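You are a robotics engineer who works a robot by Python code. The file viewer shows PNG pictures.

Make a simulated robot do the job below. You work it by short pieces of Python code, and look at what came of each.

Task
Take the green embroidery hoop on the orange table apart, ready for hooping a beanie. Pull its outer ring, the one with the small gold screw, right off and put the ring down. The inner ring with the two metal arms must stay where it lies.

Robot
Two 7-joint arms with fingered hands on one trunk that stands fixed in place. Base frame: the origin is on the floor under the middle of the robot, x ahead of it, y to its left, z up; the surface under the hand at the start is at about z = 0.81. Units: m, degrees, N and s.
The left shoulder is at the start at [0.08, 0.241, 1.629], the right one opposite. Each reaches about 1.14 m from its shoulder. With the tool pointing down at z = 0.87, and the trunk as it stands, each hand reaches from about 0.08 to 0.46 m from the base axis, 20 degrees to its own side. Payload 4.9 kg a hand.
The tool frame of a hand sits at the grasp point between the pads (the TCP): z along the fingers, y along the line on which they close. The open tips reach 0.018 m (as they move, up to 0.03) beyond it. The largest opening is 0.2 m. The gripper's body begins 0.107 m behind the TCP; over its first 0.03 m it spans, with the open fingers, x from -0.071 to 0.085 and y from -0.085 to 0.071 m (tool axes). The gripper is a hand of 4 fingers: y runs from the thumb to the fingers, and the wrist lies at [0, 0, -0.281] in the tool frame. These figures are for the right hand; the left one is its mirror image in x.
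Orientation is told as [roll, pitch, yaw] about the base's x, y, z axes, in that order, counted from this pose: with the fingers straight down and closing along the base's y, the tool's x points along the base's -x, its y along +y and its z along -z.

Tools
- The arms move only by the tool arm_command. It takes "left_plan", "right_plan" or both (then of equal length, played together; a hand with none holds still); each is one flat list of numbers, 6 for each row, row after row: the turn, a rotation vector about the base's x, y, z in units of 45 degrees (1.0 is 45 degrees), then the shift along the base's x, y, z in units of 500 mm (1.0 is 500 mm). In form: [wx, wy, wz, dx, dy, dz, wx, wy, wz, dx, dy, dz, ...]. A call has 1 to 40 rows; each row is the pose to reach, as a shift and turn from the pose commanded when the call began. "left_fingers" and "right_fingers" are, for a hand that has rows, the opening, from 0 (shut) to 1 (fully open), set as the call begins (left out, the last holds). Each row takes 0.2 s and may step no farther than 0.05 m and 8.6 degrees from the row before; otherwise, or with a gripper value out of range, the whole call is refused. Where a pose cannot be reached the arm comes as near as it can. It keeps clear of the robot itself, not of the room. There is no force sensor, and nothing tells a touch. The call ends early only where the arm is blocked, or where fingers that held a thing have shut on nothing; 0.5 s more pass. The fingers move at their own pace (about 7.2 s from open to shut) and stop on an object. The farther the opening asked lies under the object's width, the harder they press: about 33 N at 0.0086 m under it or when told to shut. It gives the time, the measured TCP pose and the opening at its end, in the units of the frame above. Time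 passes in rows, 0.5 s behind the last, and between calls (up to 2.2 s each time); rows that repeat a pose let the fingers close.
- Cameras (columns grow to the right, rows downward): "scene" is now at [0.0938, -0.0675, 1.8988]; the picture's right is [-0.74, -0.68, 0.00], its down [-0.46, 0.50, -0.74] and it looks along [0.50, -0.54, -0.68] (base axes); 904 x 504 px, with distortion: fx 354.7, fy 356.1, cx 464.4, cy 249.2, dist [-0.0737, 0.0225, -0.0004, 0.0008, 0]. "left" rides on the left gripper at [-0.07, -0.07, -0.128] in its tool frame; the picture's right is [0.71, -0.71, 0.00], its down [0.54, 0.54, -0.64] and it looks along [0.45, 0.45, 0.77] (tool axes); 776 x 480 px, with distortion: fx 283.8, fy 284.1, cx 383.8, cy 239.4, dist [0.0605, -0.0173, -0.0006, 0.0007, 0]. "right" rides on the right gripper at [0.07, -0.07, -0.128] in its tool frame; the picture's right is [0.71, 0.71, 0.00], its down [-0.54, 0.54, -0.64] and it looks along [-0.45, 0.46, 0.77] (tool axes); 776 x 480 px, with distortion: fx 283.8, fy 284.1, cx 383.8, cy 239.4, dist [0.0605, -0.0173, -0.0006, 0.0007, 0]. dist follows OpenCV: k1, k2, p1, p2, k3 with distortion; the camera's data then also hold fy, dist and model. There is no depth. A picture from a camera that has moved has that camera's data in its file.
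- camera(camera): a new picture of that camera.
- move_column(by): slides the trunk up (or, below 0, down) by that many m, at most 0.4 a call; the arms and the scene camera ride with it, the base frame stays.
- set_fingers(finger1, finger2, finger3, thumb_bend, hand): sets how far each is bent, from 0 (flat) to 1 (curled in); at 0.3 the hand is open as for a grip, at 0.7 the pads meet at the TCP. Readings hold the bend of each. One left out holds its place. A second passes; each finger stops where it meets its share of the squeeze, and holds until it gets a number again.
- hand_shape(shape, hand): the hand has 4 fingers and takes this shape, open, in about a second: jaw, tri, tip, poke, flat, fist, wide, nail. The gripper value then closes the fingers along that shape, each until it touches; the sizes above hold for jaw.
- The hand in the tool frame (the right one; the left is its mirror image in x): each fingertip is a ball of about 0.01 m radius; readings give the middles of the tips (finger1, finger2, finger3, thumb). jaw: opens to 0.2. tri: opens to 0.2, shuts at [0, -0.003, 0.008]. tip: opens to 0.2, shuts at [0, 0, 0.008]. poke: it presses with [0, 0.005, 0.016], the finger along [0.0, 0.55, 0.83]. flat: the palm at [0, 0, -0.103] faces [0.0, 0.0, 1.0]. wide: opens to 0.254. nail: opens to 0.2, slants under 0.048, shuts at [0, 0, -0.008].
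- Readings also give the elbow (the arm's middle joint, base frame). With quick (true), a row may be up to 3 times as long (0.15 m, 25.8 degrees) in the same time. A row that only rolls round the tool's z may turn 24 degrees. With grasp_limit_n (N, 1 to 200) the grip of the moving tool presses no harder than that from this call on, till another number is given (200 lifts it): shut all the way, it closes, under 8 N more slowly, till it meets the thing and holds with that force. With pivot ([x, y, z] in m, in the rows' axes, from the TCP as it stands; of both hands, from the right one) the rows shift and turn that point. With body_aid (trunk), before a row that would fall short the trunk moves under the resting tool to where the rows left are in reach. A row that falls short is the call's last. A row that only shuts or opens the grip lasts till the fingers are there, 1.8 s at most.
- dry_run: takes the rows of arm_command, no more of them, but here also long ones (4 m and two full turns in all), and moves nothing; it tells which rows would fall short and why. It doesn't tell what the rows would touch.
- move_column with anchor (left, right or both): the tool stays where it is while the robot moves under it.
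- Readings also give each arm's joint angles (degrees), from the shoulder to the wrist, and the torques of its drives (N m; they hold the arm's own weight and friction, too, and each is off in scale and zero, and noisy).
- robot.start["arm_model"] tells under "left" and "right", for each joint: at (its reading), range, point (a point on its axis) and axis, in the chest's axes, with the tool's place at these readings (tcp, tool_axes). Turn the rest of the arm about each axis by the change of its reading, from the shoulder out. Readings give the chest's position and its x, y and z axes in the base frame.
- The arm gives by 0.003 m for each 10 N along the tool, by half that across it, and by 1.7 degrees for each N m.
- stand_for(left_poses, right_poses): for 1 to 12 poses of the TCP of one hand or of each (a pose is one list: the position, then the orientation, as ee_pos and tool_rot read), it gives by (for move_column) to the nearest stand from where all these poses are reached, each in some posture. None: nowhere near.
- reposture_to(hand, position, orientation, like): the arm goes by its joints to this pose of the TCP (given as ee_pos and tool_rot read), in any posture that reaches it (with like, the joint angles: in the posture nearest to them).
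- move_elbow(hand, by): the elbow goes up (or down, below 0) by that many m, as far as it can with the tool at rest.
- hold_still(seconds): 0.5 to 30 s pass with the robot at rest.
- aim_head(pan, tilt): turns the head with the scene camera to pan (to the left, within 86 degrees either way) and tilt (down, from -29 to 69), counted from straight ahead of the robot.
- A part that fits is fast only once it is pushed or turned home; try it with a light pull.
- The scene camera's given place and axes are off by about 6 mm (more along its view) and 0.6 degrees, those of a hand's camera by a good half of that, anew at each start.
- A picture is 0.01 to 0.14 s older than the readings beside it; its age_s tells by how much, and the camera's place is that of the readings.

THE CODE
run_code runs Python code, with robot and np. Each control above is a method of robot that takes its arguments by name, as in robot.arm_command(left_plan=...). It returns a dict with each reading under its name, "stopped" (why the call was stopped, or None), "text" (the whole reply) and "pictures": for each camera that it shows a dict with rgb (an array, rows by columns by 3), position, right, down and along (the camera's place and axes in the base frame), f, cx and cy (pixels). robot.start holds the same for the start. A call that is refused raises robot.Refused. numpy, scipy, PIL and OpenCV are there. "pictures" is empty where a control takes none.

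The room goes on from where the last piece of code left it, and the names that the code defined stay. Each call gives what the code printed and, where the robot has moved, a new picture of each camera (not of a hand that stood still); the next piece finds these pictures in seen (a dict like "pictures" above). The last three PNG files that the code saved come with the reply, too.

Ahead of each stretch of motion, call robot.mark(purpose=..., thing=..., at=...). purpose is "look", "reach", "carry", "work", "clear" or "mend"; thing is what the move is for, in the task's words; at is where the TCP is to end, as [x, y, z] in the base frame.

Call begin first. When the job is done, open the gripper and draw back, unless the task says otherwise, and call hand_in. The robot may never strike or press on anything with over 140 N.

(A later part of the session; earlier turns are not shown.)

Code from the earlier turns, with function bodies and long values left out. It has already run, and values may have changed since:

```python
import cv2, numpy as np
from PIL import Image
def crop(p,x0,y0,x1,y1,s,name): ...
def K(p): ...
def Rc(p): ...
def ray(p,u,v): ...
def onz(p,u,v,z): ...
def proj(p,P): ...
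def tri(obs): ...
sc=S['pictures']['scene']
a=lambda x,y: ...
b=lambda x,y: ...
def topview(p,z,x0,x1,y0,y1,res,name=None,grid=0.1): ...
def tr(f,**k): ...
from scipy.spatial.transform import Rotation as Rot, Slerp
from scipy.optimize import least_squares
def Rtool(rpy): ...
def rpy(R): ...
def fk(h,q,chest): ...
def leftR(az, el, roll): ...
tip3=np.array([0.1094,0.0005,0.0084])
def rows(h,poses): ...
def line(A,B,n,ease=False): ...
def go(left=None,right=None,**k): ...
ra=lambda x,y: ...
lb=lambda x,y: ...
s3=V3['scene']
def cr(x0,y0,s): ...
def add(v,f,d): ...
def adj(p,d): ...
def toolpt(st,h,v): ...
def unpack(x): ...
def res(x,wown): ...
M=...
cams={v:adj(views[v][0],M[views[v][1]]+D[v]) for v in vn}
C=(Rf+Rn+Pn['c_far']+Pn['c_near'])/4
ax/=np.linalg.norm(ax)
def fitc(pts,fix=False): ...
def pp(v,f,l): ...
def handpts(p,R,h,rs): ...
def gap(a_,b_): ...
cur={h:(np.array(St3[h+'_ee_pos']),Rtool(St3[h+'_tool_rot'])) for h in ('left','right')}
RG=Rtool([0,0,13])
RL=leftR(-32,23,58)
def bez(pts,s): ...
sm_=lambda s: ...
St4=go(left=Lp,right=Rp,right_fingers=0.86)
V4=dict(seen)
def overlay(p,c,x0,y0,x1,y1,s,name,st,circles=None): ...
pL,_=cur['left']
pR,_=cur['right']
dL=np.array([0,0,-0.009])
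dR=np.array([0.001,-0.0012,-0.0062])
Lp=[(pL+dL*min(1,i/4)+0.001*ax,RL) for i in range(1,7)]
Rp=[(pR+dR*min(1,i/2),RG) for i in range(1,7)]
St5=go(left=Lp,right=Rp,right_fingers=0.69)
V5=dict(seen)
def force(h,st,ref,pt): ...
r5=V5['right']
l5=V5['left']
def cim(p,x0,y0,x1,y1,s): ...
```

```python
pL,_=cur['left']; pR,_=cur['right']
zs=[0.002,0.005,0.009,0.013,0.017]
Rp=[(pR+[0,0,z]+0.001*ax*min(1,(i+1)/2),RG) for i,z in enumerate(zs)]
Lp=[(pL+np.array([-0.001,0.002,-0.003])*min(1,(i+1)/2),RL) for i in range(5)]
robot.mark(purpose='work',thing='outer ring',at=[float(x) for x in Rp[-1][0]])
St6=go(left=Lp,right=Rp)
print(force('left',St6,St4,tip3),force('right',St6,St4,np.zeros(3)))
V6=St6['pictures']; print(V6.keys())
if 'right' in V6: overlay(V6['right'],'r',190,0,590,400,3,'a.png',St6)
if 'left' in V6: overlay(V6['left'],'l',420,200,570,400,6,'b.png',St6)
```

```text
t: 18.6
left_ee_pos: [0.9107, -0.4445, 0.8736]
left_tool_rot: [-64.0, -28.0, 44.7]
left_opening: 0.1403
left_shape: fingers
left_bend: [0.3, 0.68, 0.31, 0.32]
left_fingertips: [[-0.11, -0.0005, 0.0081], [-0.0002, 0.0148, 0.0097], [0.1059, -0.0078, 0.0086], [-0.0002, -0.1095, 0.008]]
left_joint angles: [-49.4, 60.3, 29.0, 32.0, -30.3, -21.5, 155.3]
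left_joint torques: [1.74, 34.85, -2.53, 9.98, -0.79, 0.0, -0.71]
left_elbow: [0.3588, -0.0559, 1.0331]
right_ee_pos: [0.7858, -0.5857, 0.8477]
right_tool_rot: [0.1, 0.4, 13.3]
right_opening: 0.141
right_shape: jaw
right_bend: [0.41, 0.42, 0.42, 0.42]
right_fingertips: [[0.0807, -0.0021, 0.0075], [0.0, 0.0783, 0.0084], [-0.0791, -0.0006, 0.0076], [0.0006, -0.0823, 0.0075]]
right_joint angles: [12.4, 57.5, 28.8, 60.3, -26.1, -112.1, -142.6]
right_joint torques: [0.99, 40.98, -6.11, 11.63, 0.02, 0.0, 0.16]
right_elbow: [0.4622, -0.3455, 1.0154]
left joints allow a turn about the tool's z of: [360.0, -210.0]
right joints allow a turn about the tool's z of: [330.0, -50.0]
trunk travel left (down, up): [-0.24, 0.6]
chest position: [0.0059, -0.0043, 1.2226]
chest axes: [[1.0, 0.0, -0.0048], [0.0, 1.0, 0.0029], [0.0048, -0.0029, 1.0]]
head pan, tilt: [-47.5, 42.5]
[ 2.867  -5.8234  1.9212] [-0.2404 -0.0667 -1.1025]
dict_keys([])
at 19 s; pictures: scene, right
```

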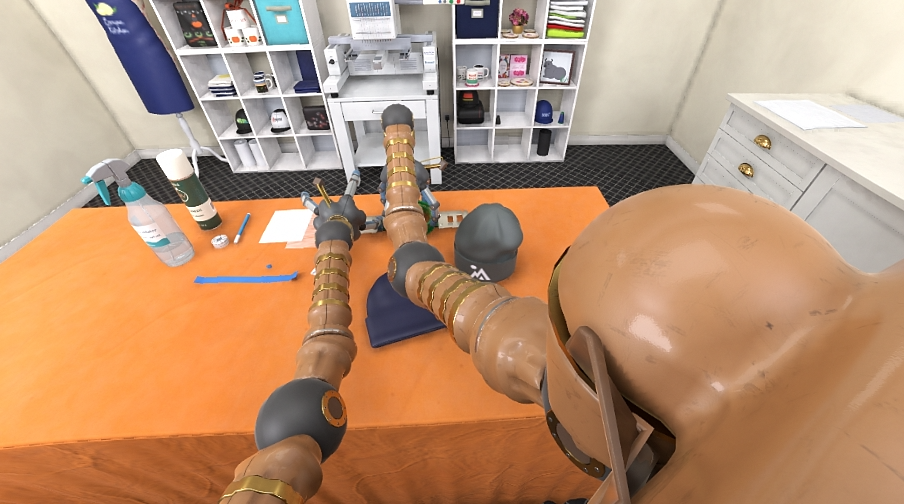

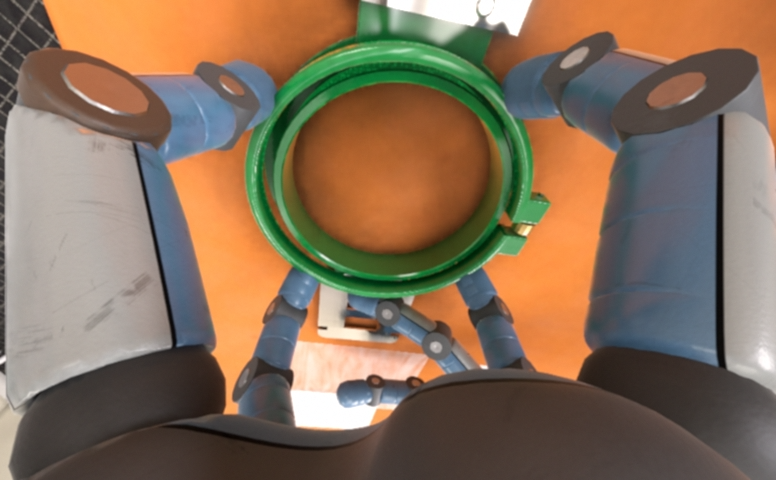

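```python
V6=dict(seen); r6=adj(V6['right'],M['r'])
print('tape end',tri([(cams['l3'],190+173/4,20+1037/4),(cams['r1'],320+888/5,210+296/5)]))
def silh(p,c0,z,angs):
    im=p['rgb'].astype(np.float32); g=im[...,1]-im[...,0]; out=[]
    for a_ in np.radians(angs):
        rs=np.linspace(0.084,0.066,181); uv=proj(p,np.c_[c0[0]+rs*np.cos(a_),c0[1]+rs*np.sin(a_),np.full(181,z)]).astype(np.float32)
        v=cv2.remap(g,uv[:,0][None],uv[:,1][None],cv2.INTER_LINEAR)[0]; i=np.argmax(v>-5); out.append(uv[i])
    return out
angs=list(range(-55,-10,5))+list(range(160,176,3))+[116,119]
for nm,p in (('V3',cams['r3']),('V4',adj(V4['right'],M['r'])),('V5',adj(V5['right'],M['r'])),('V6',r6)):
    z=0.823+(0.016 if nm=='V6' else 0)
    Q=np.array([onz(p,*q,z)[:2] for q in silh(p,C,z,angs)])
    s=least_squares(lambda x:np.linalg.norm(Q-x[:2],axis=1)-x[2],[C[0],C[1],0.075]); print(nm,z,s.x,np.abs(s.fun).max())
pL,_=cur['left']; pR,_=cur['right']
D_=np.array([0.835,-0.045,0.8295]); Zc=0.884
RE=leftR(5,25,52); LE=np.array([0.80,0.30,1.0])
n=28; slL=Slerp([0,1],Rot.from_matrix([RL,RE])); Lp=[];Rp=[]
shR=np.array([0.083,-0.242]); a0=np.arctan2(*(pR[:2]-shR)[::-1]); a1=np.arctan2(*(D_[:2]-shR)[::-1]); d0=np.linalg.norm(pR[:2]-shR); d1=np.linalg.norm(D_[:2]-shR)
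for i in range(1,n+1):
    up=pL+[0,0,0.026]
    if i<=2: lp=pL
    elif i<=4: lp=pL+np.array([0,0,0.013*(i-2)])
    else: lp=bez([up,up+[0.03,0.10,0.10],[0.88,0.0,1.0],LE],0.15*min(1,(i-4)/19)+0.85*sm_((i-4)/19))
    Lp.append((lp,slL(sm_((i-4)/19)).as_matrix()))
    s=sm_((i-6)/19); a_=a0+(a1-a0)*s; d=d0+(d1-d0)*s+0.008*np.sin(np.pi*s)
    z=pR[2]+(Zc-pR[2])*sm_(i/4.5)+(D_[2]-Zc)*sm_((i-21)/7)
    Rp.append((np.r_[shR+d*np.array([np.cos(a_),np.sin(a_)]),z],RG))
    L=handpts(*Lp[-1],'left',[.11,.015,.11,.11]); print(i,lp,Rp[-1][0],gap(L,handpts(*Rp[-1],'right',[0.08]*4)),round((L[:,0]+L[:,3]).max(),3))
print(max(np.linalg.norm(a_[0]-b_[0]) for a_,b_ in zip(Lp[:-1],Lp[1:])),max(np.linalg.norm(a_[0]-b_[0]) for a_,b_ in zip(Rp[:-1],Rp[1:])))
tr(robot.dry_run,left_plan=rows('left',Lp),right_plan=rows('right',Rp))
```

```text
tape end (array([ 0.828 , -0.2485,  0.8455]), [np.float64(0.0051274240604585325), np.float64(0.005127424060458551)])
V3 0.823 [ 0.7842 -0.5864  0.0753] 0.00029919287680801876
V4 0.823 [ 0.7859 -0.5855  0.0755] 0.00017193746170526825
V5 0.823 [ 0.7855 -0.5871  0.0768] 0.00030345343003816694
V6 0.839 [ 0.7864 -0.5867  0.076 ] 0.00011330726009543823
1 [ 0.9107 -0.441   0.8713] [ 0.7857 -0.5865  0.8528] (np.float64(0.0215), 2, 1) 0.996
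2 [ 0.9107 -0.441   0.8713] [ 0.7857 -0.5865  0.8632] (np.float64(0.0245), 2, 1) 0.996
3 [ 0.9107 -0.441   0.8843] [ 0.7857 -0.5865  0.8747] (np.float64(0.0241), 2, 1) 0.996
4 [ 0.9107 -0.441   0.8973] [ 0.7857 -0.5865  0.8828] (np.float64(0.0226), 2, 1) 0.996
5 [ 0.912  -0.4364  0.9017] [ 0.7857 -0.5865  0.884 ] (np.float64(0.0252), 2, 1) 0.997
6 [ 0.914  -0.4271  0.9094] [ 0.7857 -0.5865  0.884 ] (np.float64(0.0299), 2, 1) 0.998
7 [ 0.9162 -0.4123  0.9197] [ 0.7878 -0.5825  0.884 ] (np.float64(0.0354), 2, 1) 0.999
8 [ 0.9179 -0.391   0.9313] [ 0.7936 -0.5712  0.884 ] (np.float64(0.0386), 2, 1) 0.999
9 [ 0.9185 -0.3625  0.9435] [ 0.8025 -0.5531  0.884 ] (np.float64(0.0397), 2, 1) 0.997
10 [ 0.9174 -0.3263  0.9552] [ 0.8134 -0.529   0.884 ] (np.float64(0.0402), 2, 1) 0.993
11 [ 0.9142 -0.2826  0.966 ] [ 0.8254 -0.4995  0.884 ] (np.float64(0.0419), 2, 1) 0.987
12 [ 0.9088 -0.232   0.9753] [ 0.8374 -0.4652  0.884 ] (np.float64(0.0481), 2, 1) 0.978
13 [ 0.9012 -0.1755  0.983 ] [ 0.8485 -0.427   0.884 ] (np.float64(0.0601), 2, 1) 0.967
14 [ 0.8916 -0.1147  0.9889] [ 0.8578 -0.3857  0.884 ] (np.float64(0.0767), 2, 1) 0.954
15 [ 0.8803 -0.0515  0.9933] [ 0.8647 -0.3425  0.884 ] (np.float64(0.0958), 2, 1) 0.939
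16 [0.8679 0.0119 0.9962] [ 0.8687 -0.2984  0.884 ] (np.float64(0.1152), 2, 1) 0.923
17 [0.8549 0.0734 0.9981] [ 0.8697 -0.2547  0.884 ] (np.float64(0.1334), 2, 1) 0.906
18 [0.842  0.131  0.9991] [ 0.868  -0.2126  0.884 ] (np.float64(0.1491), 2, 1) 0.895
19 [0.8298 0.1827 0.9997] [ 0.864  -0.1731  0.884 ] (np.float64(0.1613), 2, 1) 0.885
20 [0.8189 0.2268 0.9999] [ 0.8583 -0.1373  0.884 ] (np.float64(0.1693), 2, 1) 0.876
21 [0.81   0.2619 1.    ] [ 0.8519 -0.1062  0.884 ] (np.float64(0.1728), 2, 1) 0.869
22 [0.8035 0.2867 1.    ] [ 0.8455 -0.0806  0.881 ] (np.float64(0.1716), 2, 1) 0.863
23 [0.8 0.3 1. ] [ 0.8401 -0.0614  0.8732] (np.float64(0.1658), 2, 1) 0.86
24 [0.8 0.3 1. ] [ 0.8363 -0.0492  0.8625] (np.float64(0.1546), 2, 1) 0.86
25 [0.8 0.3 1. ] [ 0.835 -0.045  0.851] (np.float64(0.1526), 2, 1) 0.86
26 [0.8 0.3 1. ] [ 0.835  -0.045   0.8403] (np.float64(0.1553), 2, 1) 0.86
27 [0.8 0.3 1. ] [ 0.835  -0.045   0.8325] (np.float64(0.1577), 2, 1) 0.86
28 [0.8 0.3 1. ] [ 0.835  -0.045   0.8295] (np.float64(0.1586), 2, 1) 0.86
0.0646902151112103 0.044243611722254966
every row is in reach
left fingertips at the last pose, as now bent (base frame): [[0.828, 0.388, 1.056], [0.802, 0.308, 0.984], [0.79, 0.209, 0.941], [0.849, 0.235, 1.073]]
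right fingertips at the last pose, as now bent (base frame): [[0.757, -0.065, 0.821], [0.817, 0.033, 0.821], [0.912, -0.027, 0.821], [0.854, -0.124, 0.821]]
at 19 s; pictures: scene
```

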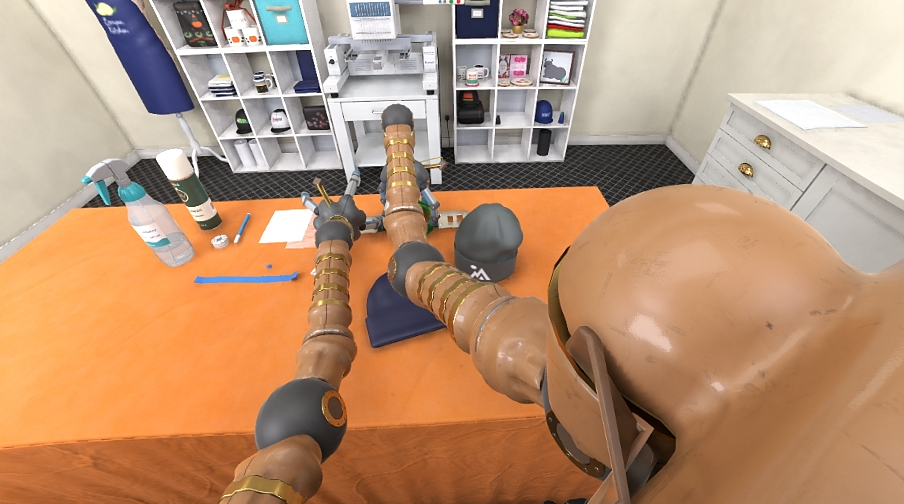

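```python
D_=np.array([0.835,-0.045,0.8278]); Zc=0.888
RE=leftR(3,25,54); LE=np.array([0.88,0.27,1.0])
n=32; m=23; slL=Slerp([0,1],Rot.from_matrix([RL,RE])); Lp=[];Rp=[];gs=[]
for i in range(1,n+1):
    up=pL+[0,0,0.026]
    if i<=2: lp=pL
    elif i<=4: lp=pL+np.array([0,0,0.013*(i-2)])
    else: lp=bez([up,up+[0.03,0.13,0.12],[0.92,0.0,1.0],LE],0.3*min(1,(i-4)/m)+0.7*sm_((i-4)/m))
    Lp.append((lp,slL(sm_((i-4)/m)).as_matrix()))
    s=sm_((i-6)/22); a_=a0+(a1-a0)*s; d=d0+(d1-d0)*s+0.008*np.sin(np.pi*s)
    z=pR[2]+(Zc-pR[2])*sm_(i/5)+(D_[2]-Zc)*sm_((i-24)/8)
    Rp.append((np.r_[shR+d*np.array([np.cos(a_),np.sin(a_)]),z],RG))
    L=handpts(*Lp[-1],'left',[.11,.015,.11,.11]); gs.append((gap(L,handpts(*Rp[-1],'right',[0.08]*4))[0],(L[:,0]+L[:,3]).max()))
gs=np.array(gs); step=max(np.linalg.norm(a_[0]-b_[0]) for a_,b_ in zip(Lp[:-1],Lp[1:])); print(gs[:,0].min(),gs[:,1].max(),step)
dr=robot.dry_run(left_plan=rows('left',Lp),right_plan=rows('right',Rp)); print(dr['text'])
assert step<0.05 and gs[:,0].min()>0.018 and gs[:,1].max()<1.03 and 'every row is in reach' in dr['text']
robot.mark(purpose='carry',thing='outer ring',at=[float(x) for x in D_])
St7=go(left=Lp,right=Rp)
print([toolpt(St7,'right',f) for f in St7['right_fingertips']])
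```

```text
0.0214 1.0018787007017482 0.046344259477128995
every row is in reach
left fingertips at the last pose, as now bent (base frame): [[0.91, 0.359, 1.054], [0.882, 0.278, 0.983], [0.869, 0.178, 0.944], [0.928, 0.206, 1.075]]
right fingertips at the last pose, as now bent (base frame): [[0.757, -0.065, 0.819], [0.817, 0.033, 0.819], [0.912, -0.027, 0.819], [0.854, -0.124, 0.819]]
t: 26.1
left_ee_pos: [0.8801, 0.2696, 0.9993]
left_tool_rot: [-59.9, -32.1, 75.8]
left_opening: 0.1402
left_shape: fingers
left_bend: [0.3, 0.68, 0.3, 0.32]
left_fingertips: [[-0.11, -0.0005, 0.0081], [-0.0002, 0.0148, 0.0097], [0.1092, 0.0005, 0.0081], [-0.0002, -0.1095, 0.008]]
left_joint angles: [-32.2, 33.1, 43.1, 112.1, -6.7, -71.8, 124.9]
left_joint torques: [0.01, 26.6, -5.52, 10.61, 0.59, 1.98, 0.02]
left_elbow: [0.325, 0.1196, 0.863]
right_ee_pos: [0.8354, -0.0425, 0.8301]
right_tool_rot: [0.2, -0.1, 13.2]
right_opening: 0.1415
right_shape: jaw
right_bend: [0.41, 0.42, 0.42, 0.42]
right_fingertips: [[0.0807, -0.0021, 0.0075], [0.0, 0.0783, 0.0084], [-0.0787, -0.0024, 0.0082], [-0.0001, -0.0818, 0.0089]]
right_joint angles: [-29.4, 55.9, 30.9, 61.4, -26.8, -110.6, -102.5]
right_joint torques: [1.3, 37.15, -5.72, 10.0, -0.2, -0.17, 0.18]
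right_elbow: [0.4289, -0.0699, 1.0012]
left joints allow a turn about the tool's z of: [360.0, -60.0]
right joints allow a turn about the tool's z of: [290.0, -90.0]
trunk travel left (down, up): [-0.24, 0.6]
chest position: [0.0057, 0.0012, 1.2227]
chest axes: [[1.0, 0.0, -0.0049], [0.0, 1.0, -0.0006], [0.0049, 0.0006, 1.0]]
head pan, tilt: [-47.5, 42.5]
[array([ 0.7573, -0.0629,  0.8225]), array([0.8175, 0.0338, 0.822 ]), array([ 0.9126, -0.0268,  0.822 ]), array([ 0.8542, -0.1221,  0.8209])]
at 26 s; pictures: scene, right, left
```

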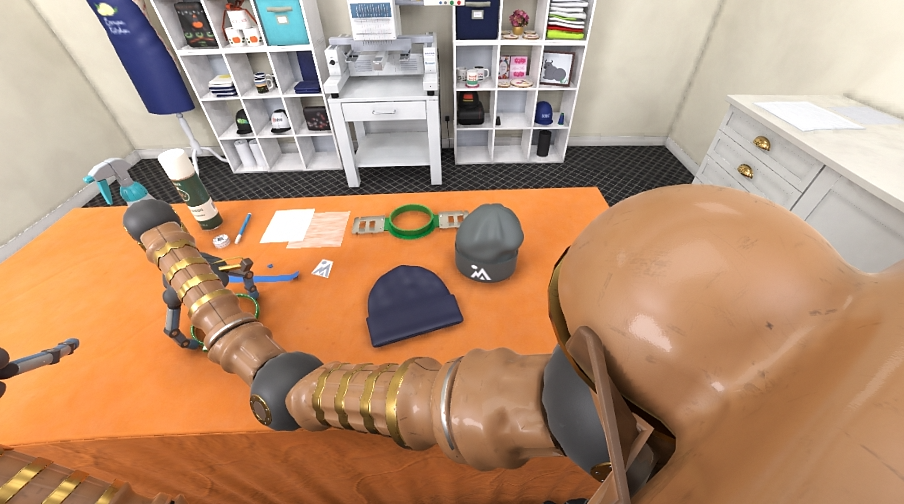

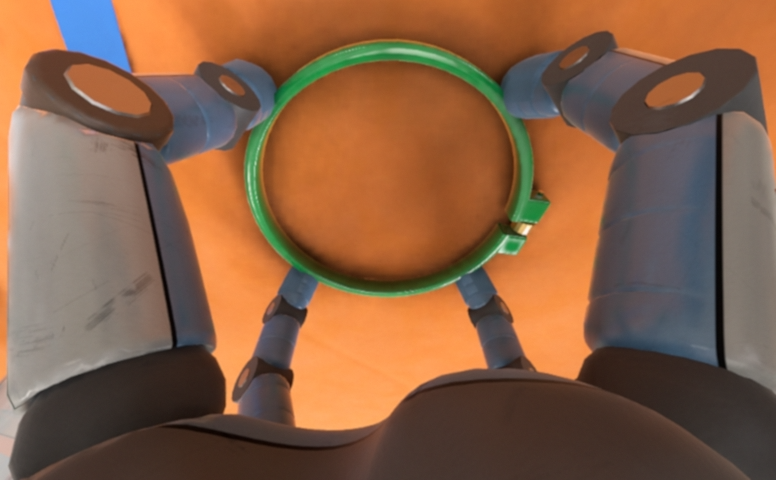

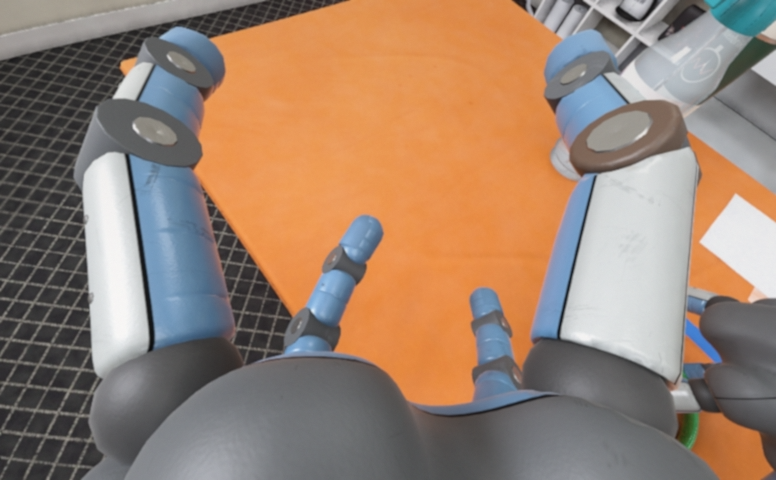

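```python
V7=dict(seen); pR,_=cur['right']
zs=[0,0.006,0.02,0.045,0.075,0.105,0.125,0.135]
axl=np.array([np.sin(a1),-np.cos(a1),0])
Rp=[(pR+[0,0,z]+np.array([np.cos(a1),np.sin(a1),0])*0.0,Rot.from_rotvec(axl*np.radians(16*sm_((z-0.02)/0.115))).as_matrix()@RG) for z in zs]
dr=robot.dry_run(right_plan=rows('right',Rp)); print(dr['text'])
assert 'every row is in reach' in dr['text']
robot.mark(purpose='clear',thing='outer ring',at=[float(x) for x in Rp[-1][0]])
St8=go(right=Rp,right_fingers=0.87)
```

```text
every row is in reach
right fingertips at the last pose, as now bent (base frame): [[0.762, -0.063, 0.932], [0.819, 0.033, 0.955], [0.912, -0.029, 0.976], [0.856, -0.124, 0.953]]
t: 30.1
left_ee_pos: [0.8802, 0.2697, 0.9992]
left_tool_rot: [-59.9, -32.1, 75.8]
left_opening: 0.1402
left_shape: fingers
left_bend: [0.3, 0.68, 0.3, 0.32]
left_fingertips: [[-0.11, -0.0005, 0.0081], [-0.0002, 0.0148, 0.0097], [0.1092, 0.0005, 0.0081], [-0.0002, -0.1095, 0.008]]
left_joint angles: [-32.1, 33.2, 43.1, 112.2, -6.7, -72.0, 124.8]
left_joint torques: [0.25, 26.36, -6.02, 10.61, 0.58, 1.92, 0.0]
left_elbow: [0.3217, 0.1209, 0.8671]
right_ee_pos: [0.8354, -0.0448, 0.9612]
right_tool_rot: [0.5, -16.1, 13.1]
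right_opening: 0.1724
right_shape: jaw
right_bend: [0.35, 0.35, 0.35, 0.36]
right_fingertips: [[0.0971, -0.0001, 0.0082], [-0.0002, 0.0973, 0.0075], [-0.0966, 0.0005, 0.0079], [-0.0003, -0.0972, 0.0087]]
right_joint angles: [-32.8, 55.0, 29.1, 83.5, -25.1, -114.9, -106.3]
right_joint torques: [0.42, 37.19, -6.68, 10.17, 0.21, 0.51, 0.09]
right_elbow: [0.4152, -0.0462, 0.9948]
right joints allow a turn about the tool's z of: [300.0, -60.0]
trunk travel left (down, up): [-0.24, 0.6]
chest position: [0.0055, 0.0005, 1.2214]
chest axes: [[1.0, 0.0, -0.0051], [0.0, 1.0, -0.0006], [0.0051, 0.0006, 1.0]]
head pan, tilt: [-47.5, 42.5]
at 30 s; pictures: scene, right
```

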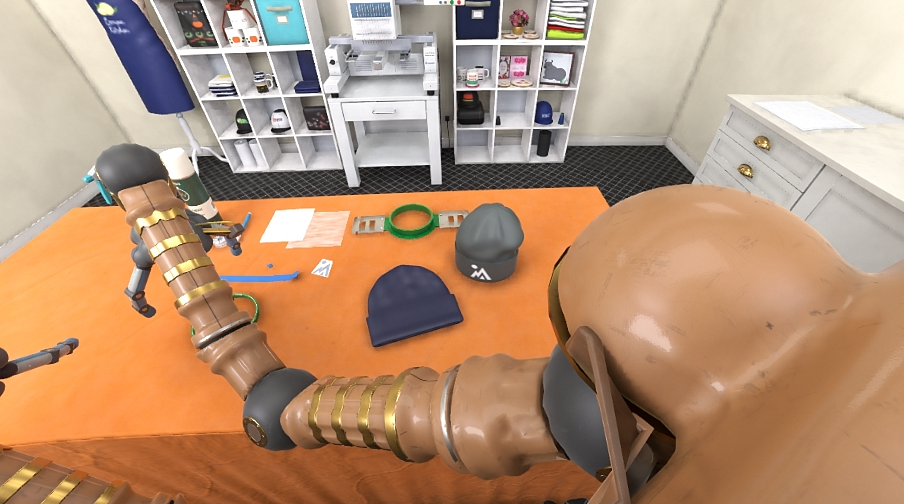

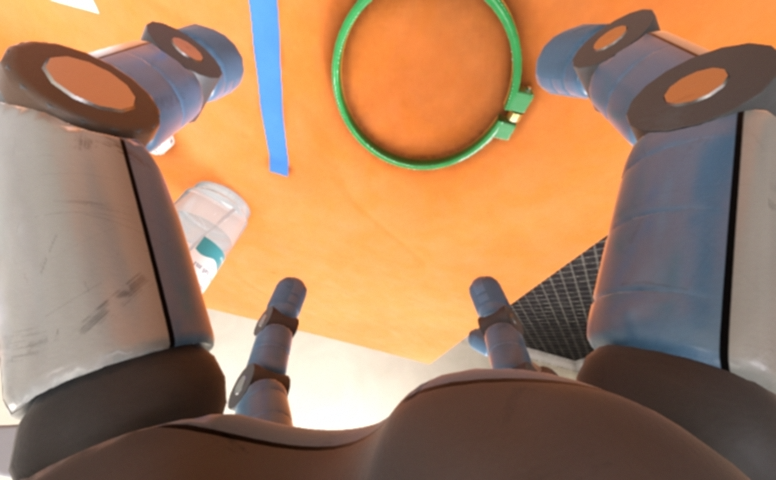

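```python
Image.fromarray(np.vstack([cim(s3,180,190,540,355,3),cim(seen['scene'],180,190,540,355,3)])).save('a.png')
Image.fromarray(np.hstack([topview(p,0.814,0.6,1.0,-0.8,-0.38,0.0008,None,0.05) for p in (sc,seen['scene'])])).save('b.png')
```

```text
at 30 s; pictures: a.png, b.png
```

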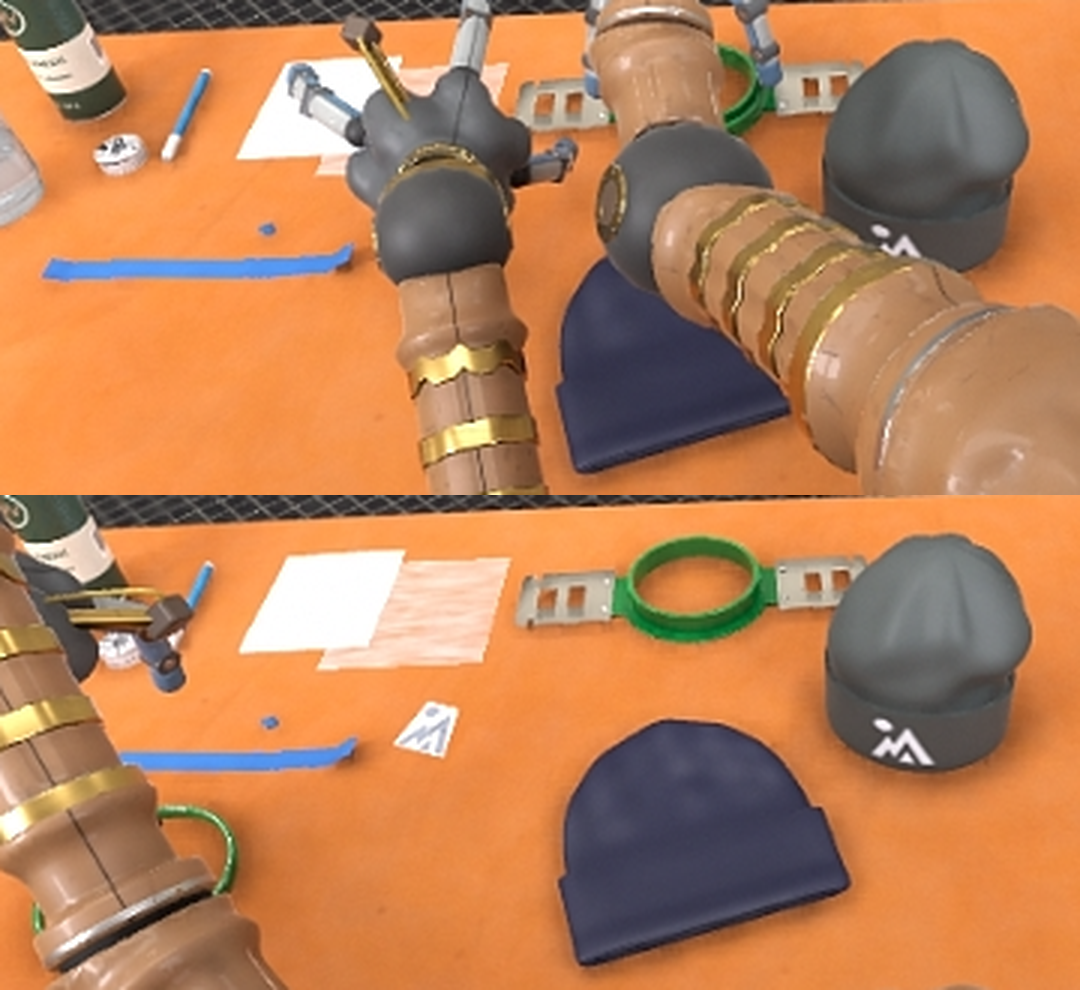

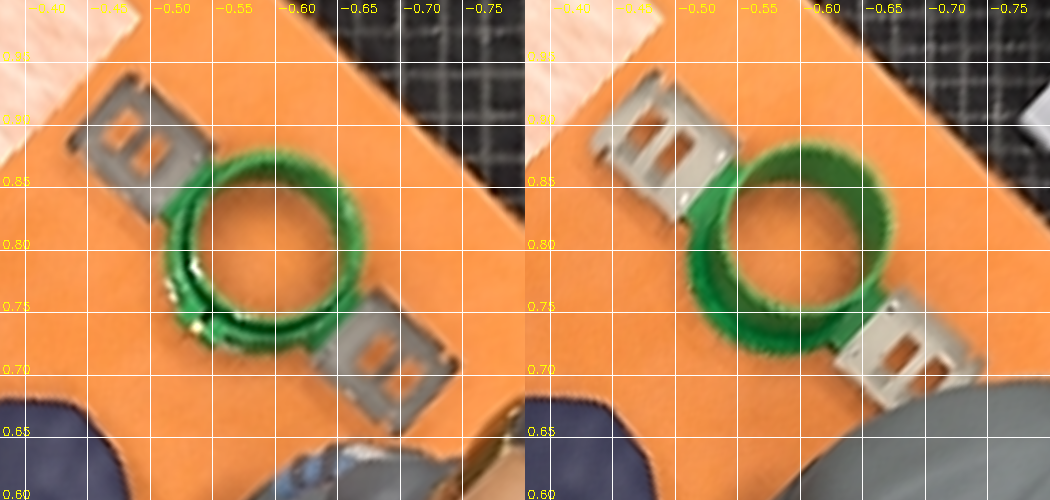

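Request:
hand_in()

```text
Handed in.
```

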